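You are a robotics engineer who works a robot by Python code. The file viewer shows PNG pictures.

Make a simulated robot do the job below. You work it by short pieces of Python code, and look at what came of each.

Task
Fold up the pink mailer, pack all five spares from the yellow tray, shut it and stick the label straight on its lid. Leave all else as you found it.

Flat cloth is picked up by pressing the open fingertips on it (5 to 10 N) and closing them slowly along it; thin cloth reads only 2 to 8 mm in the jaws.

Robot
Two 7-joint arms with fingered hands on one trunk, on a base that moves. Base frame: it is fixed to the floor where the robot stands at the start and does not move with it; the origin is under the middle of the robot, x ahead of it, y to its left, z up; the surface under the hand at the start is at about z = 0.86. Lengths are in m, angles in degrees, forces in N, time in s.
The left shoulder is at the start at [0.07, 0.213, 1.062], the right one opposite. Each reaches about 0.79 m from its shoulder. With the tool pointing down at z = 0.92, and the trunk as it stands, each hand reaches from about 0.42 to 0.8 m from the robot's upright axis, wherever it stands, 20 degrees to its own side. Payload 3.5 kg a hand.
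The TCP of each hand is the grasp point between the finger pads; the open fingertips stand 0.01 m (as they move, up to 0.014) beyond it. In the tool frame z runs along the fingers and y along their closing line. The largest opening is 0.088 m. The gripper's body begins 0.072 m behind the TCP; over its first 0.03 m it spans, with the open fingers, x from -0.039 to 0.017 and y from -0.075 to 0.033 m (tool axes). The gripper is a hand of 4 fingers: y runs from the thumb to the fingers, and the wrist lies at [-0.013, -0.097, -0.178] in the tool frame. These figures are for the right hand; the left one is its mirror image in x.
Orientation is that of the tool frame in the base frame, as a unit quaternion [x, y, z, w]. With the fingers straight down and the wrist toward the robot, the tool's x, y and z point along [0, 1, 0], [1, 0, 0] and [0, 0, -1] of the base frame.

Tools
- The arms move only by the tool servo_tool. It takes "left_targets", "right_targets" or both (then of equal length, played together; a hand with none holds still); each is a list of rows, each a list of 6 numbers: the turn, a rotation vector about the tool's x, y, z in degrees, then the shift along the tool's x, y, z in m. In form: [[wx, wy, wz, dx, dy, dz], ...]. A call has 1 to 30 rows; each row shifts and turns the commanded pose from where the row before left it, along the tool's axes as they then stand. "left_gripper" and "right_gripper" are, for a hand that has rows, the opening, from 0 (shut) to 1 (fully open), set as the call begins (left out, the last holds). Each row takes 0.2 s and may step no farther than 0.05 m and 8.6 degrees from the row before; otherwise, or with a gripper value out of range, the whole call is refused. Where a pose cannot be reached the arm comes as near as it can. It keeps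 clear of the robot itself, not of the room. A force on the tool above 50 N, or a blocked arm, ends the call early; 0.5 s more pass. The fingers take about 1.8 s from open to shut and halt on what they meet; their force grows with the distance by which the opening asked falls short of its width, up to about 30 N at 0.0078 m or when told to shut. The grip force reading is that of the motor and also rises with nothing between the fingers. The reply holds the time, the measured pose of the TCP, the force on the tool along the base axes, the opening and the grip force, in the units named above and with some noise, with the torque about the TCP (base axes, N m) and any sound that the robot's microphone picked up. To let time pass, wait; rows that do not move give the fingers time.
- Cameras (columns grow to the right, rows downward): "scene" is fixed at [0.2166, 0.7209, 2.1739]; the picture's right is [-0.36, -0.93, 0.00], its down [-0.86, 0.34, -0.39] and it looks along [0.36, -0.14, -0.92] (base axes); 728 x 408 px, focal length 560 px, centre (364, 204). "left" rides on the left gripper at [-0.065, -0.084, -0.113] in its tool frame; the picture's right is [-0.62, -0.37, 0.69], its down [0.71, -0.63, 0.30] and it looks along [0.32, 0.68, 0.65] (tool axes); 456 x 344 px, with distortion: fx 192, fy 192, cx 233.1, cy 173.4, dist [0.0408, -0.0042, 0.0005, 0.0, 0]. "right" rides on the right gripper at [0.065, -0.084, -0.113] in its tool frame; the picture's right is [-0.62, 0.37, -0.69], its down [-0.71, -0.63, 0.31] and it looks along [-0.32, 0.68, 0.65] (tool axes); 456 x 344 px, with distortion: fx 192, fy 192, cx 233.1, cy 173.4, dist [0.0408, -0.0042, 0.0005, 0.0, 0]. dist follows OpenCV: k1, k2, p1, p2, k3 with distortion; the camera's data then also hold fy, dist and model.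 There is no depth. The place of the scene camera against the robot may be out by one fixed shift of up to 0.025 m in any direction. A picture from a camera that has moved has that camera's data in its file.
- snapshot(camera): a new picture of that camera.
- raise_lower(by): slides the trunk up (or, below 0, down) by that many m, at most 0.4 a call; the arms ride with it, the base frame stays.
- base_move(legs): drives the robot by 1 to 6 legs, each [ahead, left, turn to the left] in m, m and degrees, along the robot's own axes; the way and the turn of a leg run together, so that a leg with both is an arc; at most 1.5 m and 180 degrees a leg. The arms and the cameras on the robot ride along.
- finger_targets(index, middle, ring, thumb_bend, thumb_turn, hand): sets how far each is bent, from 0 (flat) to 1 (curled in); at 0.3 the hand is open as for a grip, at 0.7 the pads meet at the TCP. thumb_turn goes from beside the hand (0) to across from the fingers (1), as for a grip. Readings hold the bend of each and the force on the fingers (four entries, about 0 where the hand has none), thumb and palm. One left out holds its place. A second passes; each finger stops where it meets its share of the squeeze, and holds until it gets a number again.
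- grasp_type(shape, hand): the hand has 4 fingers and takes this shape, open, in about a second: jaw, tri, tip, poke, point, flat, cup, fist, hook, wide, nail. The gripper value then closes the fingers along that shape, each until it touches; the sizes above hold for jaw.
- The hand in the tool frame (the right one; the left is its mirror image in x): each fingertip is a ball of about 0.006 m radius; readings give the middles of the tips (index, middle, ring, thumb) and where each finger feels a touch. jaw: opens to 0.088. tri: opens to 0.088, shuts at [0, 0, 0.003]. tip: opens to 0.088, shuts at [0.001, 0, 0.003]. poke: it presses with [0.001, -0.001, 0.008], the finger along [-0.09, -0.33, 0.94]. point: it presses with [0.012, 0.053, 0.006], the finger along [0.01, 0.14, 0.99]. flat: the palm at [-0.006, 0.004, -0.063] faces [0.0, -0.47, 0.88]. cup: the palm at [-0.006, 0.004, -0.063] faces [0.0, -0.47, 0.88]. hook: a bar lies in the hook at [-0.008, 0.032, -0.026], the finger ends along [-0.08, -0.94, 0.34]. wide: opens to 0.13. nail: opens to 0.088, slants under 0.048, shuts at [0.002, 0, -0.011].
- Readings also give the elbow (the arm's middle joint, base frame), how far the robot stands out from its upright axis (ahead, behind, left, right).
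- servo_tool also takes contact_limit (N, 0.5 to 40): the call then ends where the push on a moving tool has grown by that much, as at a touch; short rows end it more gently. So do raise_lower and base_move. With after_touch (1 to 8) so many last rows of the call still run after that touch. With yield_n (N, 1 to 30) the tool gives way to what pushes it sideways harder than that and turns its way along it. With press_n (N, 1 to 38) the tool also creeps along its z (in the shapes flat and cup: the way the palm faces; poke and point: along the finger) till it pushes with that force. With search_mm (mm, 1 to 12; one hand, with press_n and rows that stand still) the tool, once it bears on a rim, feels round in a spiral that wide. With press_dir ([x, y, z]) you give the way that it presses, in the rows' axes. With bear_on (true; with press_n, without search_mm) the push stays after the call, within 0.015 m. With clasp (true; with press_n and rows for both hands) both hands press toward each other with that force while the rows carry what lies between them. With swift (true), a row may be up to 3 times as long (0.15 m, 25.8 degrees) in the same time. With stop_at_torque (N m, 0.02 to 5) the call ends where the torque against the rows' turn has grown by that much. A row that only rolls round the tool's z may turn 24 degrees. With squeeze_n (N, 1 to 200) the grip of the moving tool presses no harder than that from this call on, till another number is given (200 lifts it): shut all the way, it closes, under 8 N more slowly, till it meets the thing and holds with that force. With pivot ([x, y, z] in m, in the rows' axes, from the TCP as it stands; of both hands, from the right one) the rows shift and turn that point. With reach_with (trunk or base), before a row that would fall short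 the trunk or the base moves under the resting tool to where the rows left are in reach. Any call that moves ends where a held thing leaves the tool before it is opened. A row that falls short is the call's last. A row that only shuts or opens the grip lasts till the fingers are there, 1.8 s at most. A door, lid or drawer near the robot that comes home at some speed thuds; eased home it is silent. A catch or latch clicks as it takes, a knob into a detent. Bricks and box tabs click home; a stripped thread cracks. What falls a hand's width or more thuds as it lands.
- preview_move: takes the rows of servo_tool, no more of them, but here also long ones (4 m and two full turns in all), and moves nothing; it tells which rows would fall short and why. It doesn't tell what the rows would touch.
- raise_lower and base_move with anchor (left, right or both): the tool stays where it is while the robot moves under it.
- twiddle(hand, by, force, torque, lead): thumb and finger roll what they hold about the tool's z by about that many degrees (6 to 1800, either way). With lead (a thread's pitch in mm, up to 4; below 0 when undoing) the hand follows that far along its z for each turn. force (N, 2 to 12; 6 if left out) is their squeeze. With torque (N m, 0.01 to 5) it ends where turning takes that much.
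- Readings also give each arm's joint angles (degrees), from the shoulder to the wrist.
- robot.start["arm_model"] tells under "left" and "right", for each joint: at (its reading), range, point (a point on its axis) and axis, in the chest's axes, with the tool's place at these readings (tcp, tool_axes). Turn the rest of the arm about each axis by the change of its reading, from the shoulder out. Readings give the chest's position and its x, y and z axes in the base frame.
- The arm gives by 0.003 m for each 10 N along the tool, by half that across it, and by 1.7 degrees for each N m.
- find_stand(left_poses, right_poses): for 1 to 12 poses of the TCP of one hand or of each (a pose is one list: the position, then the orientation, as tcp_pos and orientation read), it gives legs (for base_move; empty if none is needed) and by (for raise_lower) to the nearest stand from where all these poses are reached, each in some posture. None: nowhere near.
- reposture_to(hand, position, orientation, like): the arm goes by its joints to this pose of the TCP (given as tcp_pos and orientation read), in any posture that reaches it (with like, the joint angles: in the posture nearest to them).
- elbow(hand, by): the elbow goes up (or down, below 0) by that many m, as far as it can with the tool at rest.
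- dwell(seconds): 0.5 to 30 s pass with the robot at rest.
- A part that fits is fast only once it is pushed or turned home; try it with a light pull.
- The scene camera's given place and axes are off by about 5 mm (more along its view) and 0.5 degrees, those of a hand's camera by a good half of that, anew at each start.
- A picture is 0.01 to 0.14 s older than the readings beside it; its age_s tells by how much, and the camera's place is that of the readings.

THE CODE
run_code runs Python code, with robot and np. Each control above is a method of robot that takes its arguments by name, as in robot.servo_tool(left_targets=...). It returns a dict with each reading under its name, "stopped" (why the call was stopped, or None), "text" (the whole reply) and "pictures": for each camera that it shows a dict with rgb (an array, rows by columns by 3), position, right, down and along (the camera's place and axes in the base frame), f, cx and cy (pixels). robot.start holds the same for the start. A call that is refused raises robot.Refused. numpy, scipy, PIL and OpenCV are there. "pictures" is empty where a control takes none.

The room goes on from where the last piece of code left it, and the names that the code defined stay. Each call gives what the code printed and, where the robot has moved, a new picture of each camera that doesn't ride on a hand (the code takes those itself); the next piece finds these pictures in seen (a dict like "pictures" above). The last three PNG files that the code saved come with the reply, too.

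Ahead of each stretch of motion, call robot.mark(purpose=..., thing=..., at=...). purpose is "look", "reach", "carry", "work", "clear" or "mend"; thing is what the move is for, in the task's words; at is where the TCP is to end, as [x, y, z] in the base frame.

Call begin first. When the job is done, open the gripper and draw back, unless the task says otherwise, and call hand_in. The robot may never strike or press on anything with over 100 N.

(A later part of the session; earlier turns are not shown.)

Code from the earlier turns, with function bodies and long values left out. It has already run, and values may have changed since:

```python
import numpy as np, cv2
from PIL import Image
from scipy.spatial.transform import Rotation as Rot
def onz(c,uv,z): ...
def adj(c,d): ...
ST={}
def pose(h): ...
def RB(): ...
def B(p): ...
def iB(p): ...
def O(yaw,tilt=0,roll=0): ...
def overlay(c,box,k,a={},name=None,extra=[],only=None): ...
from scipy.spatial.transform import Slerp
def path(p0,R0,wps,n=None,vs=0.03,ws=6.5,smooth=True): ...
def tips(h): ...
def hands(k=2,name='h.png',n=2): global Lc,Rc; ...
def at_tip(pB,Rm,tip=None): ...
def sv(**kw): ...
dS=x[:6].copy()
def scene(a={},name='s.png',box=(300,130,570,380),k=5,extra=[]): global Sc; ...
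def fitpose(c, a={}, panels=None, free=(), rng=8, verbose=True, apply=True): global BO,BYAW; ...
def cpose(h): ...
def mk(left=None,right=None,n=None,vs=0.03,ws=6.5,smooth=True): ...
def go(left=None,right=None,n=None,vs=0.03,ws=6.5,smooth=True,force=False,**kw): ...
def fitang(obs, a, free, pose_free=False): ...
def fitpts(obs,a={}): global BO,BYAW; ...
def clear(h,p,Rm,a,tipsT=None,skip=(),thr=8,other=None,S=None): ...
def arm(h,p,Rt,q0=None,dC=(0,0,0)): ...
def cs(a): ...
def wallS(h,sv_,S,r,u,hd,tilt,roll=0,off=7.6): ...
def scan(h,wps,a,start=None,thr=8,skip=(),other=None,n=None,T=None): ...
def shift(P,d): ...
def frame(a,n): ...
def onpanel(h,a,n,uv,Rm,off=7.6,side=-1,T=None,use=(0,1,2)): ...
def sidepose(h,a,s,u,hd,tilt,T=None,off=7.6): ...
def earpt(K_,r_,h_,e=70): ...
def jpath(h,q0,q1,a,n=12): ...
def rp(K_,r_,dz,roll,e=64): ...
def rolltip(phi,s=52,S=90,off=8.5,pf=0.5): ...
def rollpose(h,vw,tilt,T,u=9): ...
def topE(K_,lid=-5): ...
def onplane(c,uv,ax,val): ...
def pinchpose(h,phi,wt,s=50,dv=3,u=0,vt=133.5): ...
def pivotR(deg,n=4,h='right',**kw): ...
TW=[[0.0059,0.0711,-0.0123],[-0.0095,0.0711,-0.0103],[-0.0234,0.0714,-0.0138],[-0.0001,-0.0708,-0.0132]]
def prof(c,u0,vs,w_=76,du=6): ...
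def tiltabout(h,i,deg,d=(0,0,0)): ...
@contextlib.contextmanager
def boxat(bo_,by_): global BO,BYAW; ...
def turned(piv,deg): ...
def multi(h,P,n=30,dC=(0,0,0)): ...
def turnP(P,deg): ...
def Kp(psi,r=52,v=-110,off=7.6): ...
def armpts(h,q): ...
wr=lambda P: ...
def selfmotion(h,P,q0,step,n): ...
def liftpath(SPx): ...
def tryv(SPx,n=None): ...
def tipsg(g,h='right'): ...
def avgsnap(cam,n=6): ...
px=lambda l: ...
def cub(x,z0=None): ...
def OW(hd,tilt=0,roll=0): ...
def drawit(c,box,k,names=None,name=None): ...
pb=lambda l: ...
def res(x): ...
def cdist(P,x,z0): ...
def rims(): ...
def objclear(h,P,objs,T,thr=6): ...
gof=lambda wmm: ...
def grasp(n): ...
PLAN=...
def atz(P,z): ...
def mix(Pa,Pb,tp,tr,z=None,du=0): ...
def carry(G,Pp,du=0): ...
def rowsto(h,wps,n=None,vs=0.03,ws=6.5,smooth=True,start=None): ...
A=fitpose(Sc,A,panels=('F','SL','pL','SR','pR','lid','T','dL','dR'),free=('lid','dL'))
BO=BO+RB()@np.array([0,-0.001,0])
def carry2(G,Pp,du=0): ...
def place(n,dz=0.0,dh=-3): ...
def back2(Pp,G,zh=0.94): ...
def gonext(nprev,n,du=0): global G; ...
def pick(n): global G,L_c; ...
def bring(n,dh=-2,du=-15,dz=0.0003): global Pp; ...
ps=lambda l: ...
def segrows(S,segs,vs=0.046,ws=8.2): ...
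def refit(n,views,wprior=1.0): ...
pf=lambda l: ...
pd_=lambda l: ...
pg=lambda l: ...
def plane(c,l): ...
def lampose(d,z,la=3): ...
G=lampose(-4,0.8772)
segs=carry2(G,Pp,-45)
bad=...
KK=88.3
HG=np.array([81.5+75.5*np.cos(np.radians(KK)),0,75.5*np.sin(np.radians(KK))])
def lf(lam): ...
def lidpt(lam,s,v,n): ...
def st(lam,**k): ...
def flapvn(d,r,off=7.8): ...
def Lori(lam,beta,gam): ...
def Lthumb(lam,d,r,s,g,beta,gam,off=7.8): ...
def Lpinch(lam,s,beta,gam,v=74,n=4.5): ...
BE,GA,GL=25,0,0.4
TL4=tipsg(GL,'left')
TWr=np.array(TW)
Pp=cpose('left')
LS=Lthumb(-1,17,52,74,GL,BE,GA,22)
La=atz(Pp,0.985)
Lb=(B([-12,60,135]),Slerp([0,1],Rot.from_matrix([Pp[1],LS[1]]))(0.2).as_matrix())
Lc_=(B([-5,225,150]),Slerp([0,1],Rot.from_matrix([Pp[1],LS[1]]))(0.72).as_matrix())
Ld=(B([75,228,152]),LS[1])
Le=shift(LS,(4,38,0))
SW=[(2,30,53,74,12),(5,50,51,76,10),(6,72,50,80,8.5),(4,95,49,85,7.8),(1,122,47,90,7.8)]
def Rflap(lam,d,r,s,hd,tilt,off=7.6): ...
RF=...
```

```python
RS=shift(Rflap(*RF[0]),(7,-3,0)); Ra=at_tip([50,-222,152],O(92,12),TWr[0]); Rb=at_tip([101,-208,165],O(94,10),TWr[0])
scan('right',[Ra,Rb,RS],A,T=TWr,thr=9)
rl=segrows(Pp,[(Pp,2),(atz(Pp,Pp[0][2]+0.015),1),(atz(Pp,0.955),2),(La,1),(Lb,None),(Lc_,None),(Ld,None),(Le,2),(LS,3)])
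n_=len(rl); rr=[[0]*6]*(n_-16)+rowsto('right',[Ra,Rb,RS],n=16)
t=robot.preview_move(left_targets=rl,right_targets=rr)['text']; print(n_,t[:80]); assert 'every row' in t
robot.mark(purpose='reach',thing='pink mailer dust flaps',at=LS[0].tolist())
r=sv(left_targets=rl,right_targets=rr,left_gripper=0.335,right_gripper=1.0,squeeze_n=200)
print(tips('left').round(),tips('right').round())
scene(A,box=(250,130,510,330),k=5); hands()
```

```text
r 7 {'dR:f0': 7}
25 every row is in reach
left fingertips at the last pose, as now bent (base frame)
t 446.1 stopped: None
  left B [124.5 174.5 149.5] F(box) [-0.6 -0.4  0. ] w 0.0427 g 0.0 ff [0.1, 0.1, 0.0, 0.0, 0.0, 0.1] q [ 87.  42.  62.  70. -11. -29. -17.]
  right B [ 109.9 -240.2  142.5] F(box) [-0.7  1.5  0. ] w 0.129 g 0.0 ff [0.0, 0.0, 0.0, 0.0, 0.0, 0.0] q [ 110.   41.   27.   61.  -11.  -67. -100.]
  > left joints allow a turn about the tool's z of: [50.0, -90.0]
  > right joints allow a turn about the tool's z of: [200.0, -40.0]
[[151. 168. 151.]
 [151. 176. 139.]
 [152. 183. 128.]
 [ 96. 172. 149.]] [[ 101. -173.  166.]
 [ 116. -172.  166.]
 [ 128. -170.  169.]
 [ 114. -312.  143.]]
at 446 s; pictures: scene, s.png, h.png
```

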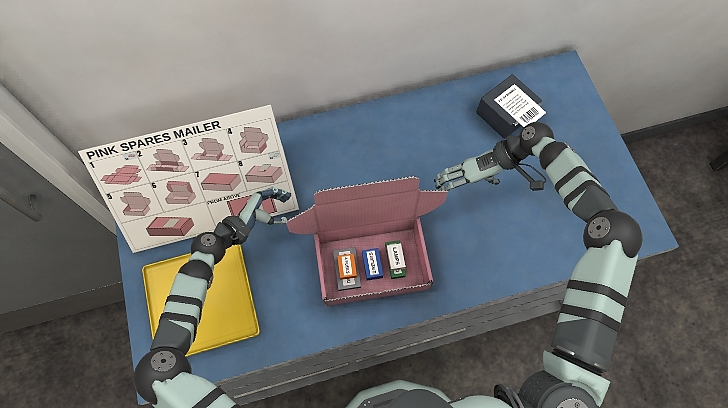

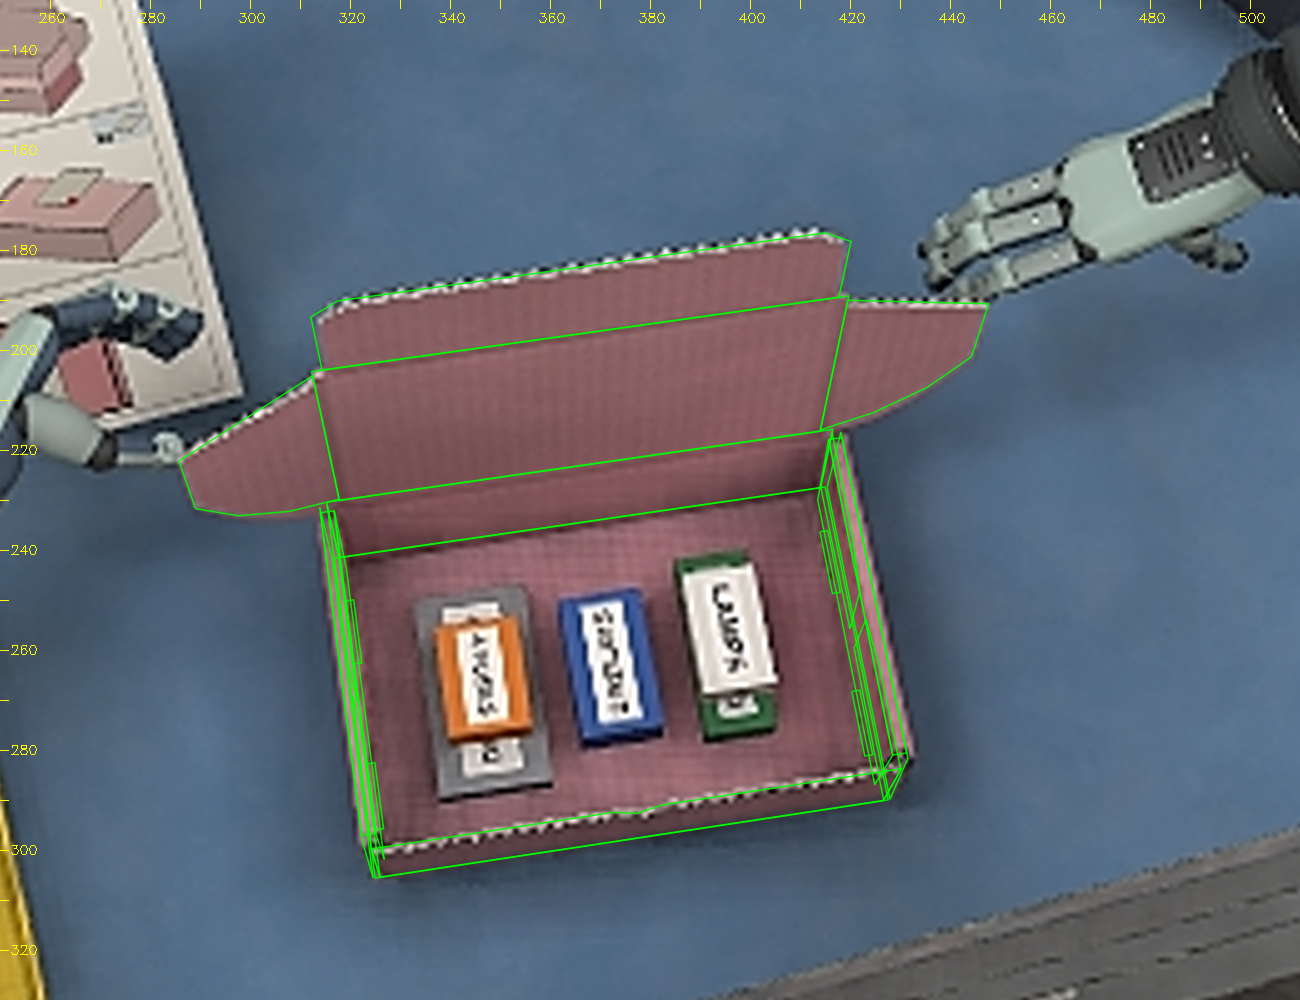

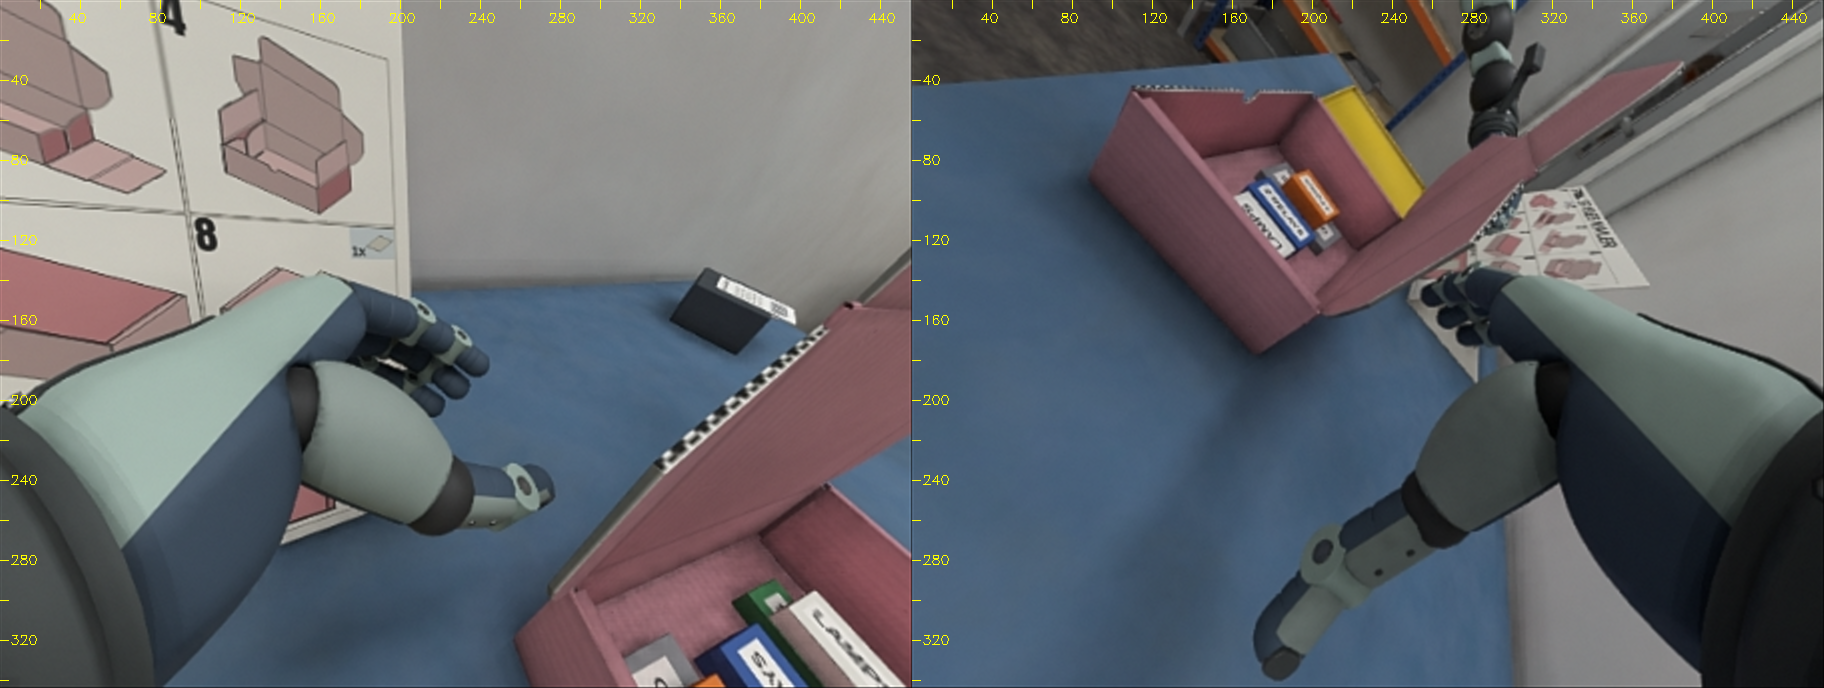

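```python
L_disp=avgsnap('left',8)
WL_=[Lthumb(lam,d,r_,s,GL,BE,GA,off) for lam,d,r_,s,off in SW]
robot.mark(purpose='work',thing='pink mailer left dust flap',at=WL_[-1][0].tolist())
r=go(left=WL_[:3],vs=0.014,left_gripper=GL,smooth=False); print(tips('left').round())
scene(st(6,dL=72),box=(250,130,510,330),k=5); hands()
```

```text
t 447.8 stopped: None
  left B [ 62.8 142.9 154.7] F(box) [2.3 0.3 0.1] w 0.0541 g 0.1 ff [0.1, 0.1, 0.0, 0.1, 1.4, 0.0] q [ 87.  52.  61.  93. -14. -14. -28.]
  right B [ 109.9 -240.   142.6] F(box) [ 0.9  0.6 -0.2] w 0.129 g 0.1 ff [0.0, 0.0, 0.0, 0.1, 0.1, 0.0] q [ 110.   41.   27.   61.  -11.  -67. -100.]
  > left joints allow a turn about the tool's z of: [70.0, -150.0]
[[ 94. 138. 160.]
 [ 96. 144. 148.]
 [ 97. 152. 138.]
 [ 31. 140. 150.]]
at 448 s; pictures: scene, s.png, h.png
```

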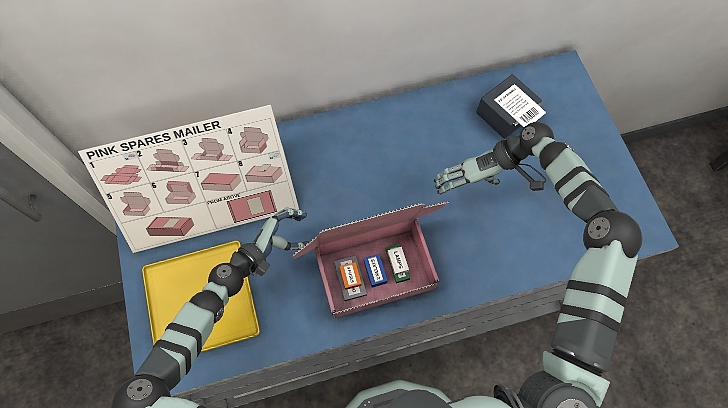

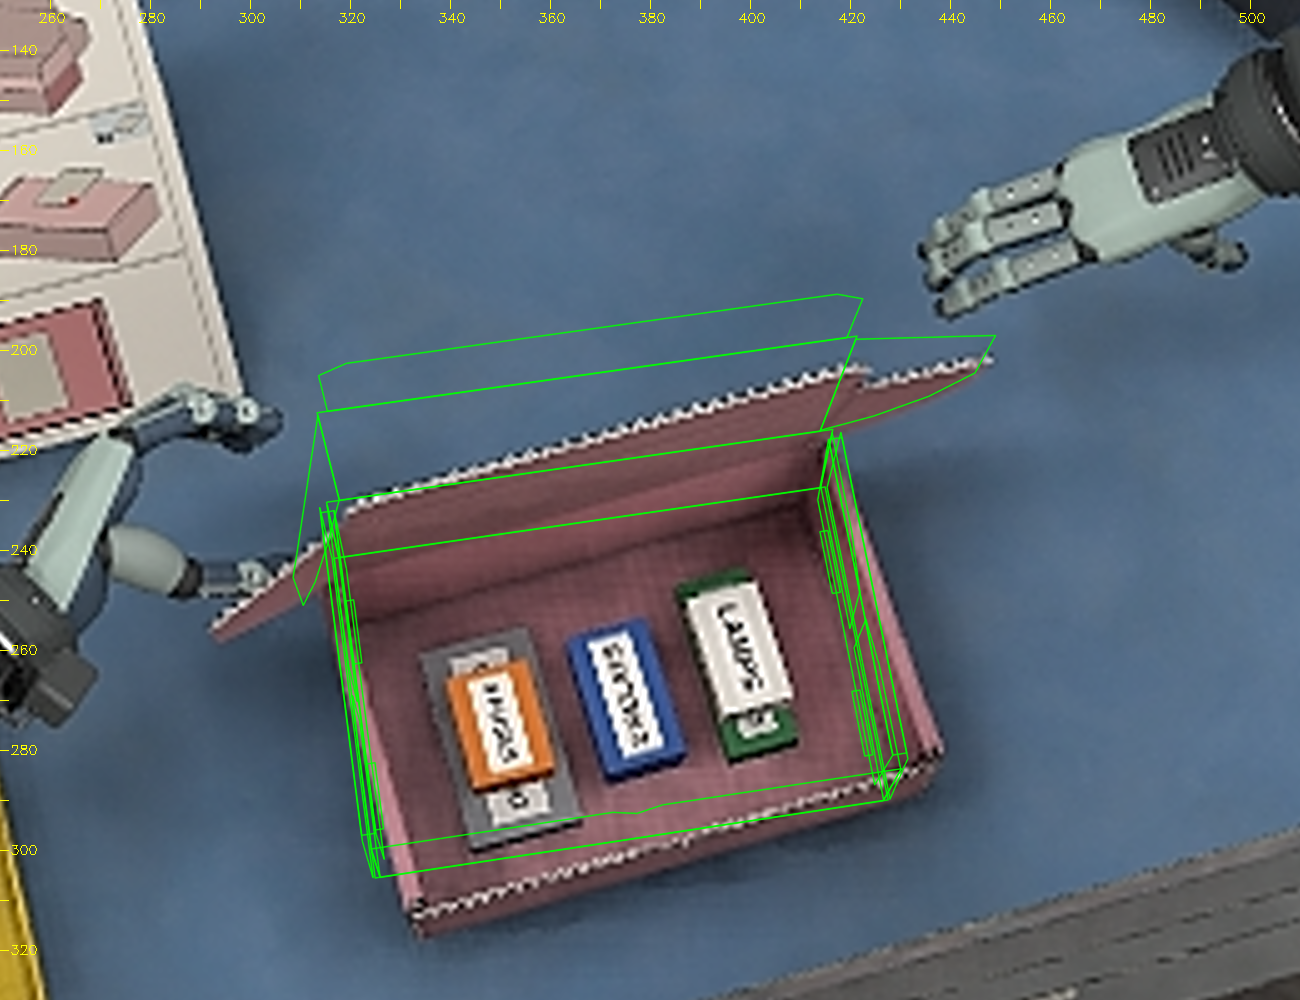

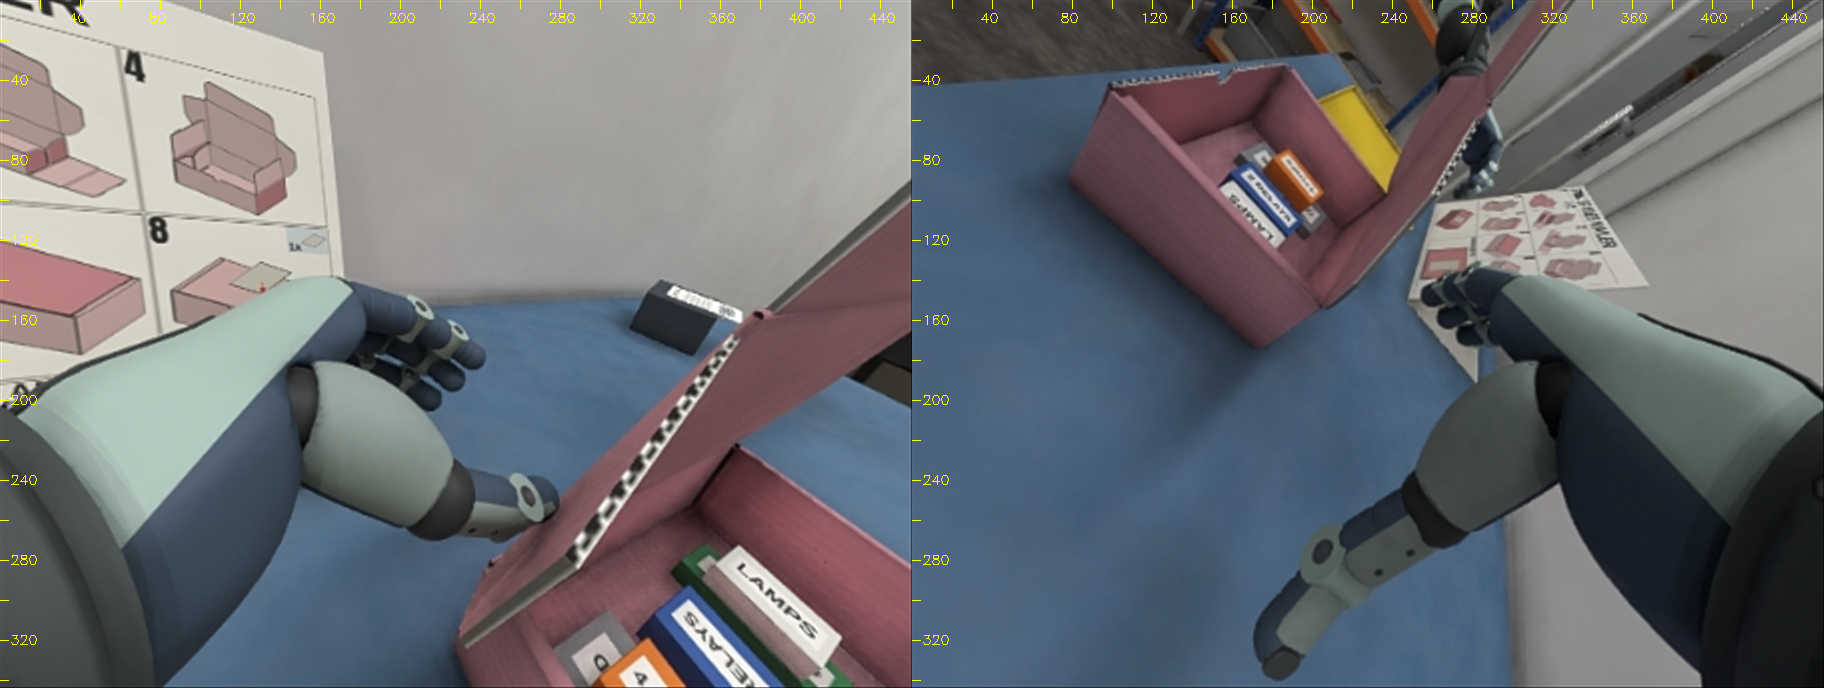

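```python
Sc=adj(avgsnap('scene',6),dS); Rc=avgsnap('right',4); Lc=avgsnap('left',4)
p5=lambda l:np.array(l,float)/5+[250,130]
fitpts([(Sc,(-84.5,127,75),p5([(408,912)])[0]),(Sc,(-84.5,-127,75),p5([(942,755)])[0]),(Sc,(-82.5,126,-2),p5([(421,937)])[0]),(Sc,(80,-118,0),p5([(815,502)])[0])])
a=fitpose(Sc,st(10,dL=28),panels=('F','SL','pL','SR','pR','lid','T','dL','dR'),free=('lid','dL','T'),rng=5)
print({k:round(float(a[k]),1) for k in ('lid','dL','T','dR')})
overlay(Sc,(280,180,460,330),7,a,name='s.png'); overlay(Rc,(60,0,330,200),5,a,name='r.png'); overlay(Lc,(200,130,456,344),5,a,name='l2.png'); print(tips('left').round())
```

```text
BO [0.5365 0.5482 0.863 ] -6.291209755026258 res [ 0.4 -0.7  1.   1.4 -0.3  0.1 -1.3 -0.9]
fit [-0.4  4.8  0.8 11.7 27.8 16.8] n 214 med 0.28
BO [0.5361 0.5529 0.863 ] yaw -5.47
{'lid': 11.7, 'dL': 27.8, 'T': 16.8, 'dR': 0.0}
[[129. 125. 160.]
 [132. 132. 148.]
 [134. 139. 138.]
 [ 67. 136. 150.]]
at 448 s; pictures: s.png, r.png, l2.png
```

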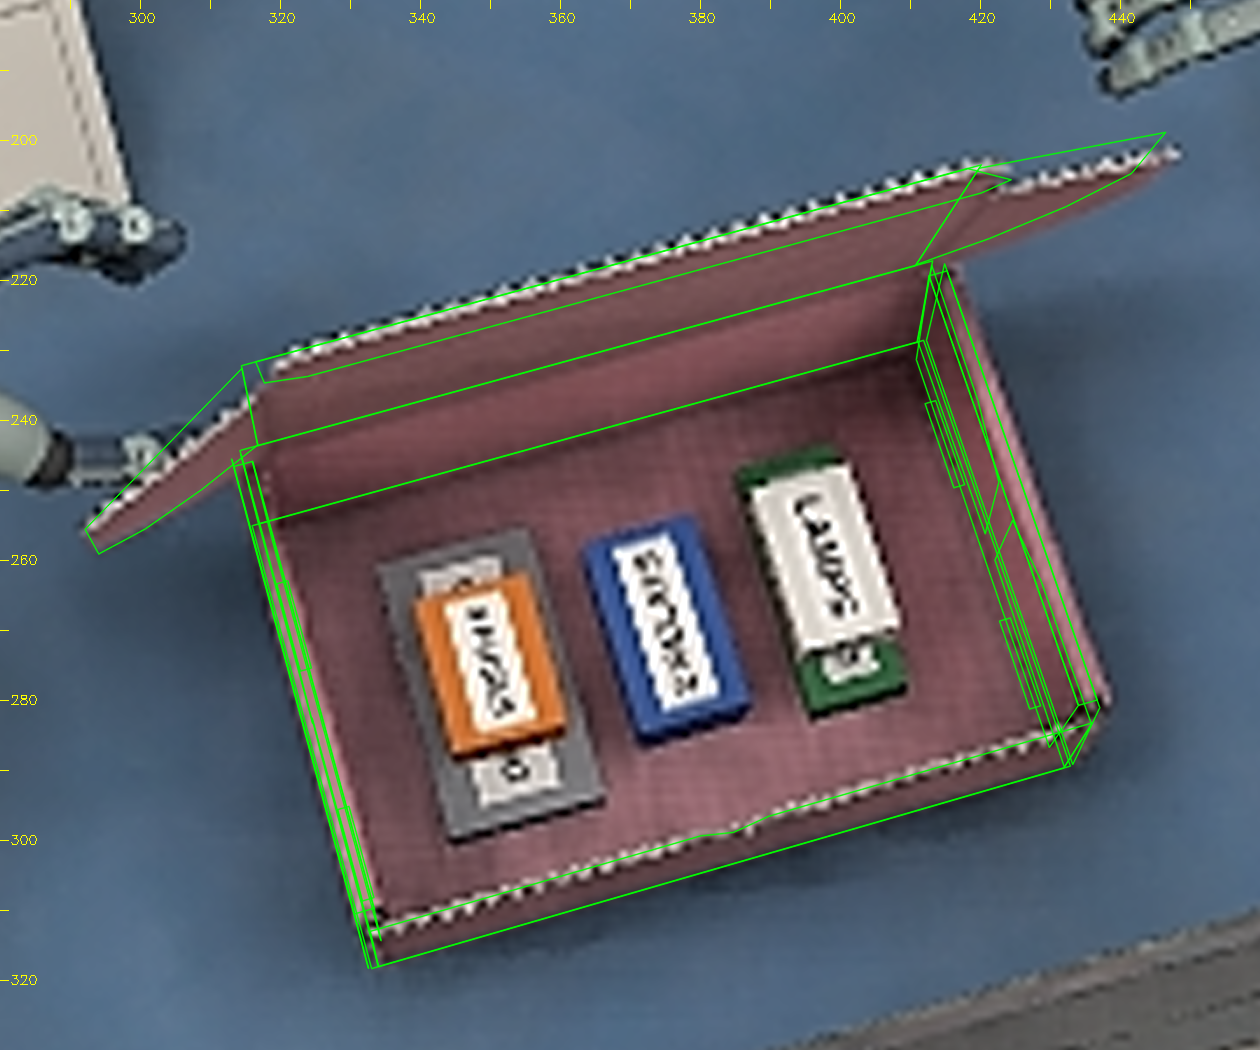

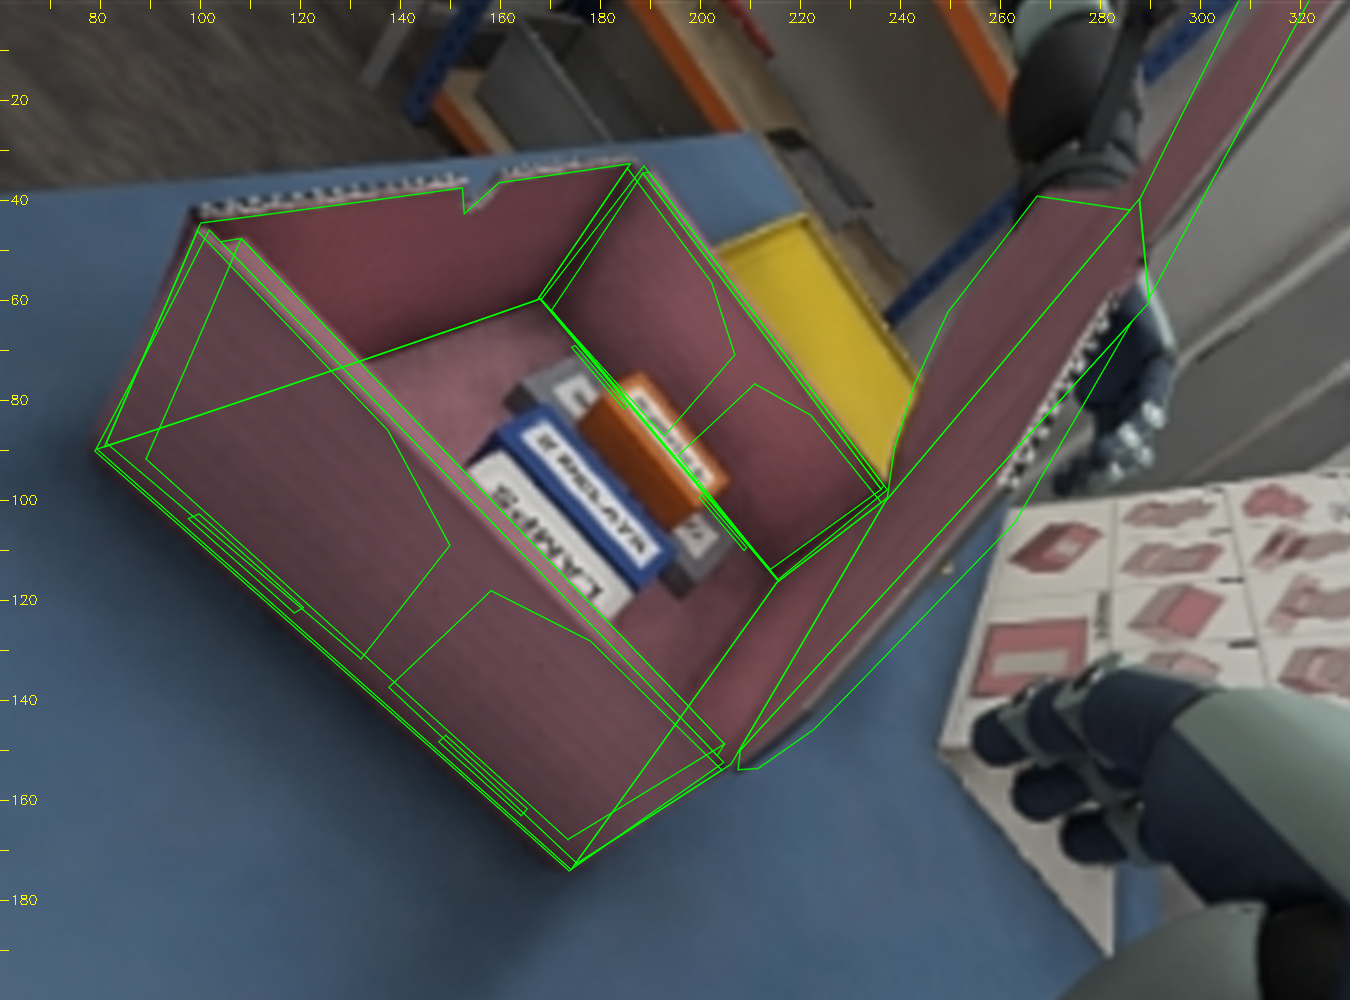

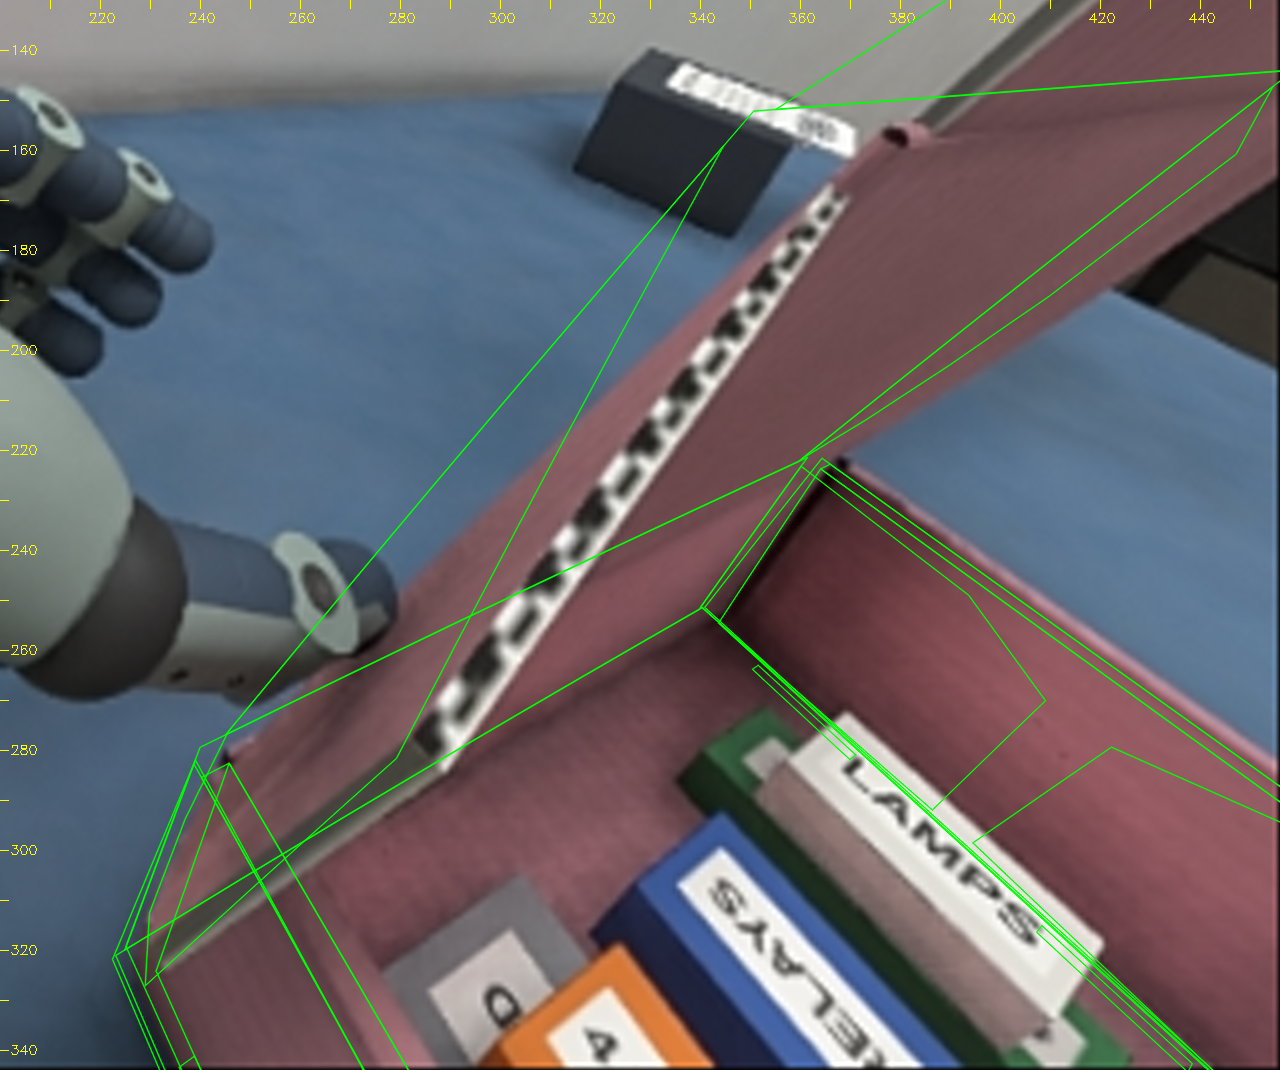

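```python
pl5=lambda l:np.array(l,float)/5+[200,130]; pr5=lambda l:np.array(l,float)/5+[60,0]; ps7=lambda l:np.array(l,float)/7+[280,180]
BO=BO+RB()@np.array([0,-0.002,0])
a=fitang([(Lc,'dL',4,pl5([(432,765)])[0]),(Lc,'dL',5,pl5([(840,190)])[0]),(Sc,'dR',4,ps7([(1178,155)])[0]),(Sc,'dL',4,ps7([(86,535)])[0]),(Rc,'dR',4,pr5([(1005,487)])[0])],st(13,dL=20,T=1),('lid','dL','dR'))
lam0=a['lid']-(90-KK)
Q=iB(onz(Sc,ps7([(583,540),(692,517),(748,705),(637,735)]),0.887)); print('RELAYS',Q[:,:2].round().tolist(),Q.mean(0).round(1)); RELc=Q.mean(0)
print(tips('right').round())
T06=tipsg(0.06); RH=at_tip([RELc[0]-6,RELc[1]+2,24.3+6+2],O(45,6),[0,0,0.003])
R0_=shift(cpose('right'),(-5,-38,0)); R1_=at_tip([10,-240,150],O(80,9),[0,0,0]); R2_=at_tip([-35,-130,130],O(58,7),[0,0,0]); R3_=shift(RH,(-8,-12,75)); R4_=shift(RH,(0,0,25))
scan('right',[R0_,R1_],a,T=TWr,thr=10); scan('right',[R2_,R3_,R4_,RH],a,start=R1_,T=tipsg(0.2),thr=10,skip=('base',))
print('lid 25',clear('right',*RH,st(25,dL=100),tipsT=T06,thr=20,skip=('base',)))
SW=[(12,32,57,62,12),(15,50,55,63,10),(15,70,51,68,8.5),(11,92,48,88,7.8),(7,122,44,112,7.8)]
BEs=[25,25,22,14,8]
WL_=[Lthumb(lam,d,r_,s,GL,be,0,off) for (lam,d,r_,s,off),be in zip(SW,BEs)]
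for (lam,d,r_,s,off),P in zip(SW,WL_): print(lam,d,iB(P[0]+TL4@P[1].T).round().tolist(),clear('left',*P,st(lam,dL=d),tipsT=TL4,thr=8,other=('right',)+RH))
LS=Lthumb(7,19,57,62,GL,25,0,17); print(iB(LS[0]+TL4@LS[1].T).round().tolist())
```

```text
{'K': 88.3, 'lid': 14.9, 'eKR': 90, 'eKL': 90, 'dL': 22.9, 'dR': -1.1, 'F': 87.5, 'eFL': 90, 'SL': 90, 'pL': 90, 'IL': 90, 'T': 1, 'eFR': 90, 'SR': 90, 'pR': 90, 'IR': 90} shift [] res [-6.8  6.7 -7.9  1.8 -0.2 -1.1 -0.1  0.1 -3.2  3.1]
RELAYS [[36.0, 18.0], [34.0, -21.0], [-36.0, -20.0], [-35.0, 20.0]] [-0.2 -0.7 24. ]
[[  95. -181.  166.]
 [ 110. -182.  166.]
 [ 123. -182.  169.]
 [  91. -321.  143.]]
   r 4 {'dR:f1': 3, 'dR:f2': 10}
   r 5 {'dR:f1': 5, 'dR:f2': -3}
   r 6 {'dR:f2': 6}
lid 25 {}
12 32 [[114.0, 169.0, 150.0], [118.0, 174.0, 137.0], [119.0, 183.0, 126.0], [51.0, 171.0, 132.0]] {'dL:th': 5}
15 50 [[95.0, 157.0, 148.0], [99.0, 162.0, 136.0], [101.0, 171.0, 125.0], [33.0, 159.0, 127.0]] {'dL:th': 3}
15 70 [[85.0, 140.0, 151.0], [89.0, 144.0, 138.0], [91.0, 153.0, 127.0], [23.0, 142.0, 129.0]] {'dL:th': 1}
11 92 [[83.0, 121.0, 170.0], [86.0, 124.0, 157.0], [88.0, 130.0, 144.0], [20.0, 123.0, 153.0]] {'dL:th': 0}
7 122 [[93.0, 99.0, 194.0], [96.0, 100.0, 181.0], [97.0, 105.0, 167.0], [29.0, 100.0, 182.0]] {'dL:th': 0}
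[[138.0, 173.0, 149.0], [141.0, 179.0, 136.0], [141.0, 188.0, 125.0], [74.0, 176.0, 137.0]]
at 448 s; pictures: scene
```

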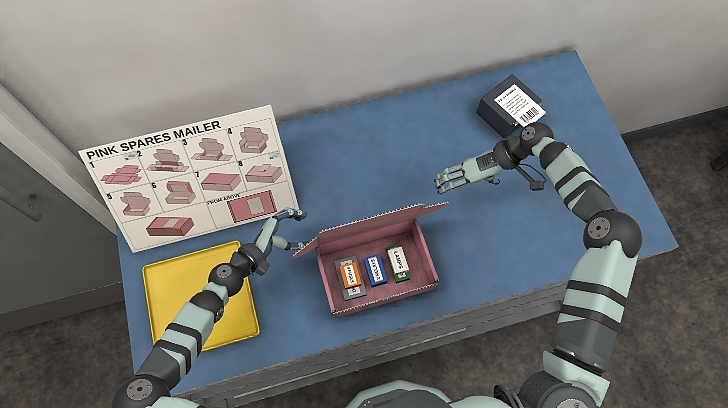

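```python
def pB(P,nm=''):
    Rb=RB().T@P[1]
    print(nm,'tcp',np.round(iB(P[0])),'x',np.round(Rb[:,0],2),'y',np.round(Rb[:,1],2),'z',np.round(Rb[:,2],2))
for n in ['LS','R0_','R1_','R2_','R3_','R4_','RH']: pB(globals()[n],n)
for i,w in enumerate(WL_): pB(w,'WL%d'%i)
pB(pose('left'),'L now'); pB(pose('right'),'R now')
print(np.round(tips('left')),np.round(tips('right')))
scene(a,box=(270,100,470,300),k=5)
hands(2)
Image.fromarray(Sc['rgb']).resize((1456,816),Image.LANCZOS).save('full.png')
```

```text
LS tcp [106. 178. 142.] x [ 0.11  0.42 -0.9 ] y [0.99 0.   0.12] z [ 0.05 -0.91 -0.42]
R0_ tcp [  91. -287.  143.] x [-1.    0.06  0.  ] y [0.06 0.98 0.17] z [ 0.01  0.17 -0.99]
R1_ tcp [  10. -240.  150.] x [-0.98  0.17  0.  ] y [0.17 0.97 0.16] z [ 0.03  0.15 -0.99]
R2_ tcp [ -35. -130.  130.] x [-0.85  0.53  0.  ] y [0.53 0.84 0.12] z [ 0.06  0.1  -0.99]
R3_ tcp [-14. -11. 110.] x [-0.71  0.71  0.  ] y [0.7 0.7 0.1] z [ 0.07  0.07 -0.99]
R4_ tcp [-6.  1. 60.] x [-0.71  0.71  0.  ] y [0.7 0.7 0.1] z [ 0.07  0.07 -0.99]
RH tcp [-6.  1. 35.] x [-0.71  0.71  0.  ] y [0.7 0.7 0.1] z [ 0.07  0.07 -0.99]
WL0 tcp [ 83. 173. 140.] x [ 0.19  0.42 -0.89] y [0.98 0.   0.21] z [ 0.09 -0.91 -0.41]
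WL1 tcp [ 64. 161. 136.] x [ 0.23  0.42 -0.88] y [0.97 0.   0.26] z [ 0.11 -0.91 -0.41]
WL2 tcp [ 54. 144. 139.] x [ 0.24  0.37 -0.9 ] y [0.97 0.   0.26] z [ 0.1  -0.93 -0.36]
WL3 tcp [ 52. 125. 159.] x [ 0.19  0.24 -0.95] y [ 0.98 -0.    0.19] z [ 0.05 -0.97 -0.24]
WL4 tcp [ 61. 102. 186.] x [ 0.12  0.14 -0.98] y [0.99 0.   0.12] z [ 0.02 -0.99 -0.14]
L now tcp [ 99. 137. 155.] x [ 0.15  0.41 -0.9 ] y [ 0.99 -0.13  0.11] z [-0.07 -0.9  -0.42]
R now tcp [  96. -249.  143.] x [-1.    0.06  0.  ] y [0.06 0.98 0.17] z [ 0.01  0.17 -0.99]
[[129. 127. 160.]
 [132. 134. 148.]
 [134. 141. 138.]
 [ 67. 138. 150.]] [[  95. -181.  166.]
 [ 110. -182.  166.]
 [ 123. -182.  169.]
 [  91. -321.  143.]]
at 448 s; pictures: s.png, h.png, full.png
```

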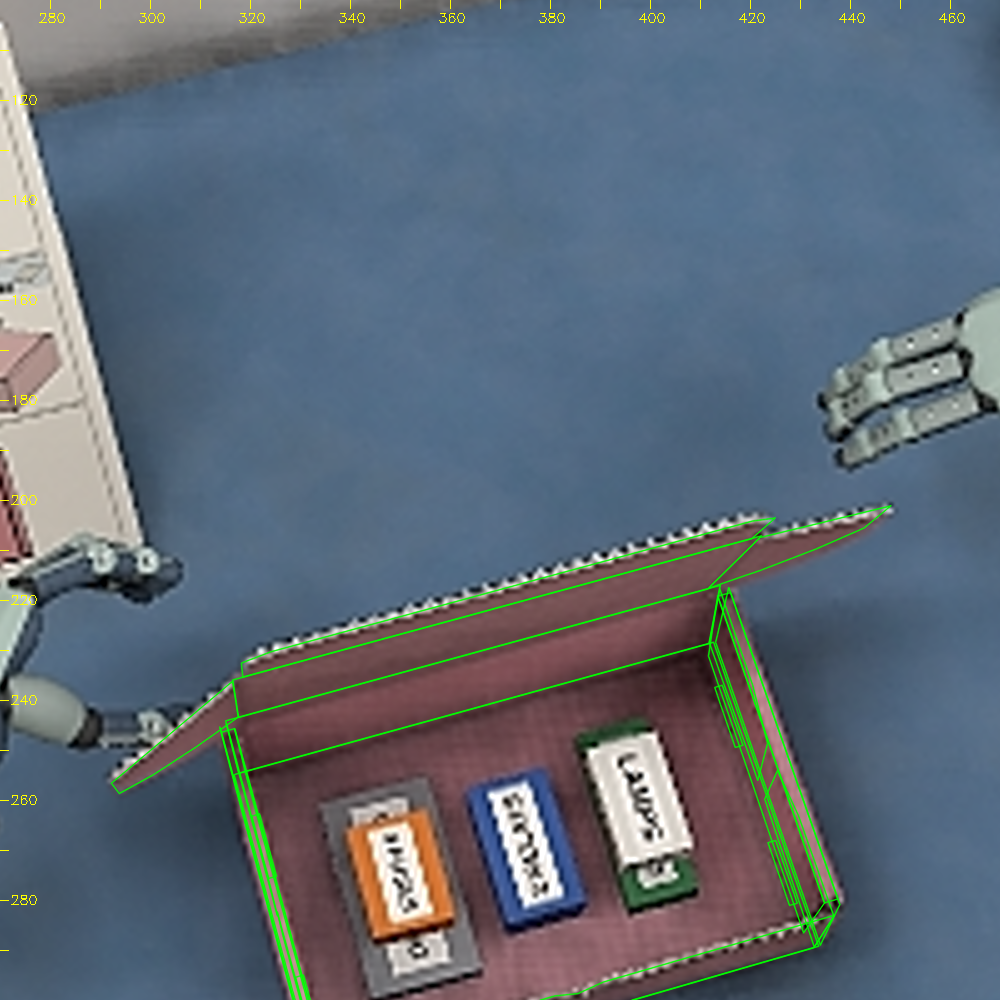

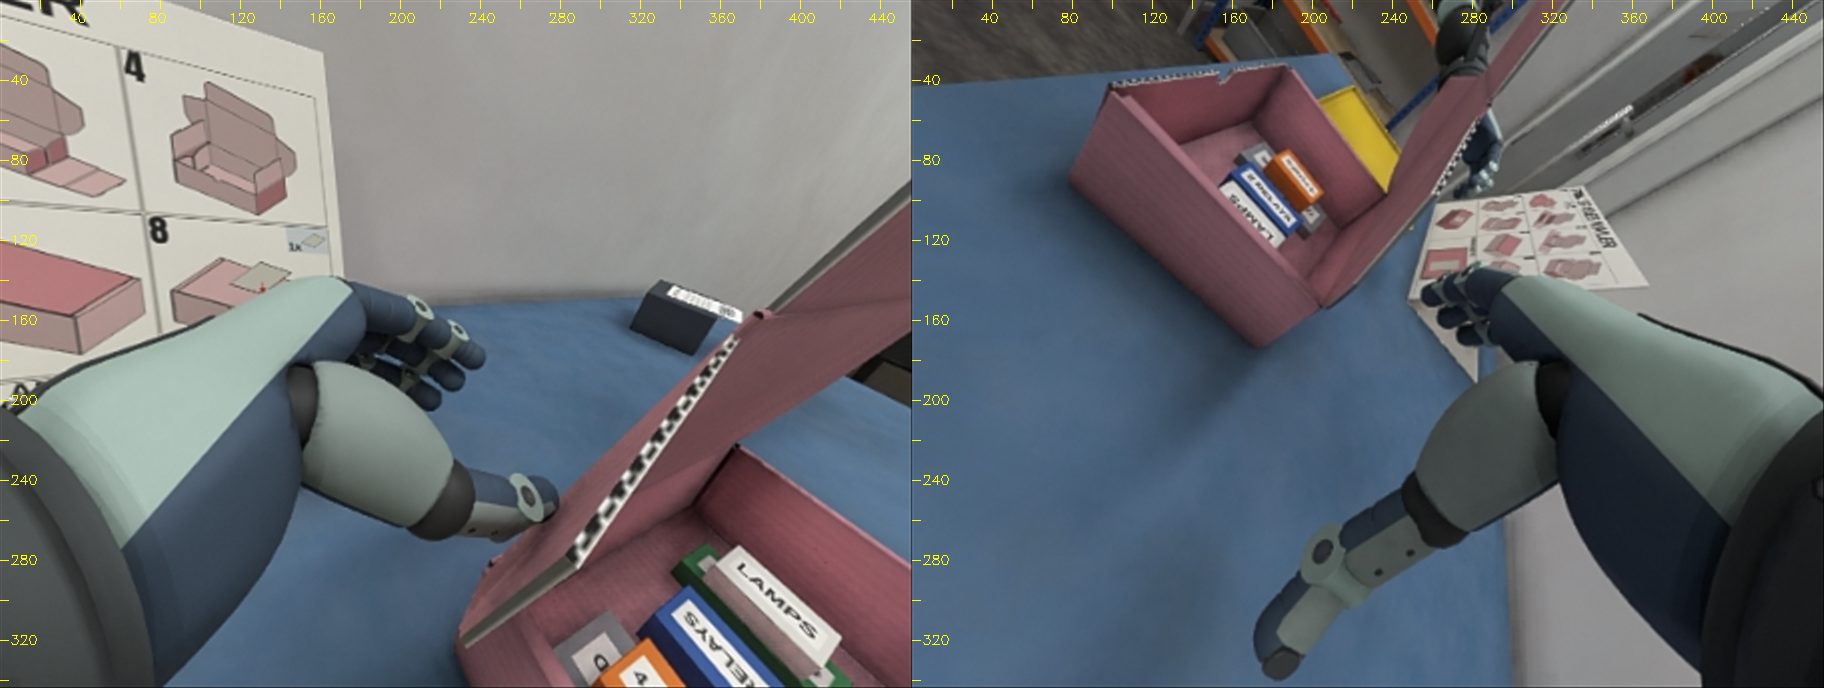

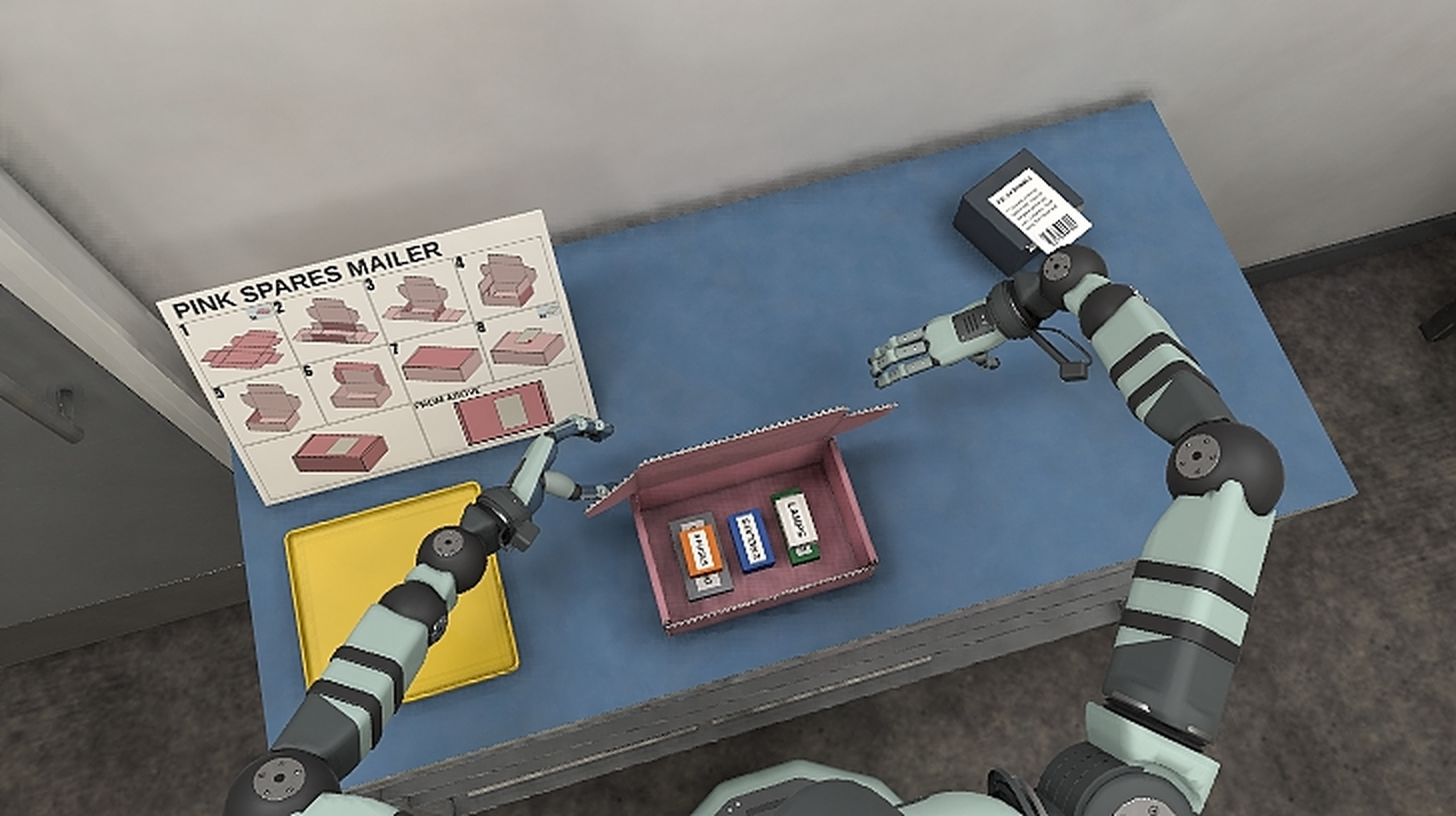

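```python
R0_=(B([70,-280,143]),O(84,10)); R1_=(B([5,-262,146]),O(78,9))
WR_=[R0_,R1_,R2_,R3_,R4_,shift(RH,(0,0,6))]
for lam in (7,13):
    aa=st(lam,dL=20,dR=0,T=1)
    S0=cpose('right'); PP=path(*S0,WR_,None,0.03,6.5,True)
    print('lam',lam,len(PP))
    for i,(p,Rm) in enumerate(PP):
        g=max(0.06,1-(i*0.2)/1.8*0.7)   # slow closing, to be safe
        c=clear('right',p,Rm,aa,tipsT=tipsg(g),thr=14)
        if c: print('  ',i,round(g,2),np.round(iB(p)),c)
m=mk([LS],WR_); print(len(m['right_targets'])); print(robot.preview_move(**m)['text'])
print(ST['right_grip_force'],ST['right_width'],ST['left_width'])
```

```text
lam 7 16
   0 1.0 [  86. -260.  143.] {'dR:f0': 9}
lam 13 16
16
every row is in reach
left fingertips at the last pose, as now bent (base frame): [[0.689, 0.709, 1.011], [0.691, 0.716, 0.999], [0.693, 0.724, 0.987], [0.626, 0.718, 0.999]]
right fingertips at the last pose, as now bent (base frame): [[0.58, 0.601, 0.923], [0.59, 0.589, 0.923], [0.598, 0.579, 0.925], [0.474, 0.507, 0.909]]
0.1 0.129 0.0541
at 448 s; pictures: scene
```

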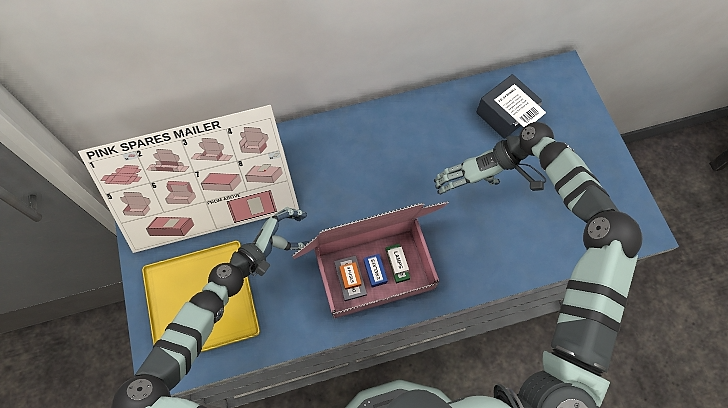

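```python
robot.mark(purpose='reach',thing='pink mailer (steady it from inside)',at=[float(x) for x in RH[0]])
r=go(left=[LS],right=WR_,right_gripper=0.06)
r=sv(right_targets=[[0,0,0,0,0,0]]*5,press_n=8,bear_on=True)
print(np.round(tips('right')),np.round(tips('left')))
scene(st(7,dL=18,dR=0,T=1),box=(270,150,470,350),k=5); hands(2)
```

```text
t 452.2 stopped: None
  left B [104.9 178.3 140.7] F(box) [-1.1  0.1 -0.4] w 0.055 g 0.2 ff [0.0, 0.1, 0.1, 0.0, 0.0, 0.0] q [ 85.  57.  60.  93. -18. -11. -29.]
  right B [-5.6  0.8 40.8] F(box) [ 0.1 -0.2  0.3] w 0.0091 g 0.0 ff [0.0, 0.0, 0.0, 0.0, 0.1, 0.0] q [111.  18.  31. 115.  -0.  27. -59.]
  > left joints allow a turn about the tool's z of: [70.0, -150.0]
  > right joints allow a turn about the tool's z of: [140.0, -150.0]
t 453.5 stopped: None
  left B [104.4 177.8 140.9] F(box) [-0.5 -0.6 -0.6] w 0.0508 g 0.1 ff [0.1, 0.1, 0.1, 0.1, 0.0, 0.1] q [ 85.  56.  60.  93. -18. -11. -29.]
  right B [-5.   2.4 36.1] F(box) [-1.6 -2.3 10.2] w 0.0089 g 0.1 ff [0.1, 0.0, 0.0, 0.0, 9.8, 0.0] q [110.  18.  31. 114.  -1.  27. -59.]
  > right joints allow a turn about the tool's z of: [140.0, -150.0]
[[ -2.  14.  34.]
 [  9.   4.  34.]
 [ 18.  -7.  38.]
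 [-12.  -5.  33.]] [[136. 173. 147.]
 [138. 179. 135.]
 [139. 187. 124.]
 [ 73. 176. 136.]]
at 454 s; pictures: scene, s.png, h.png
```

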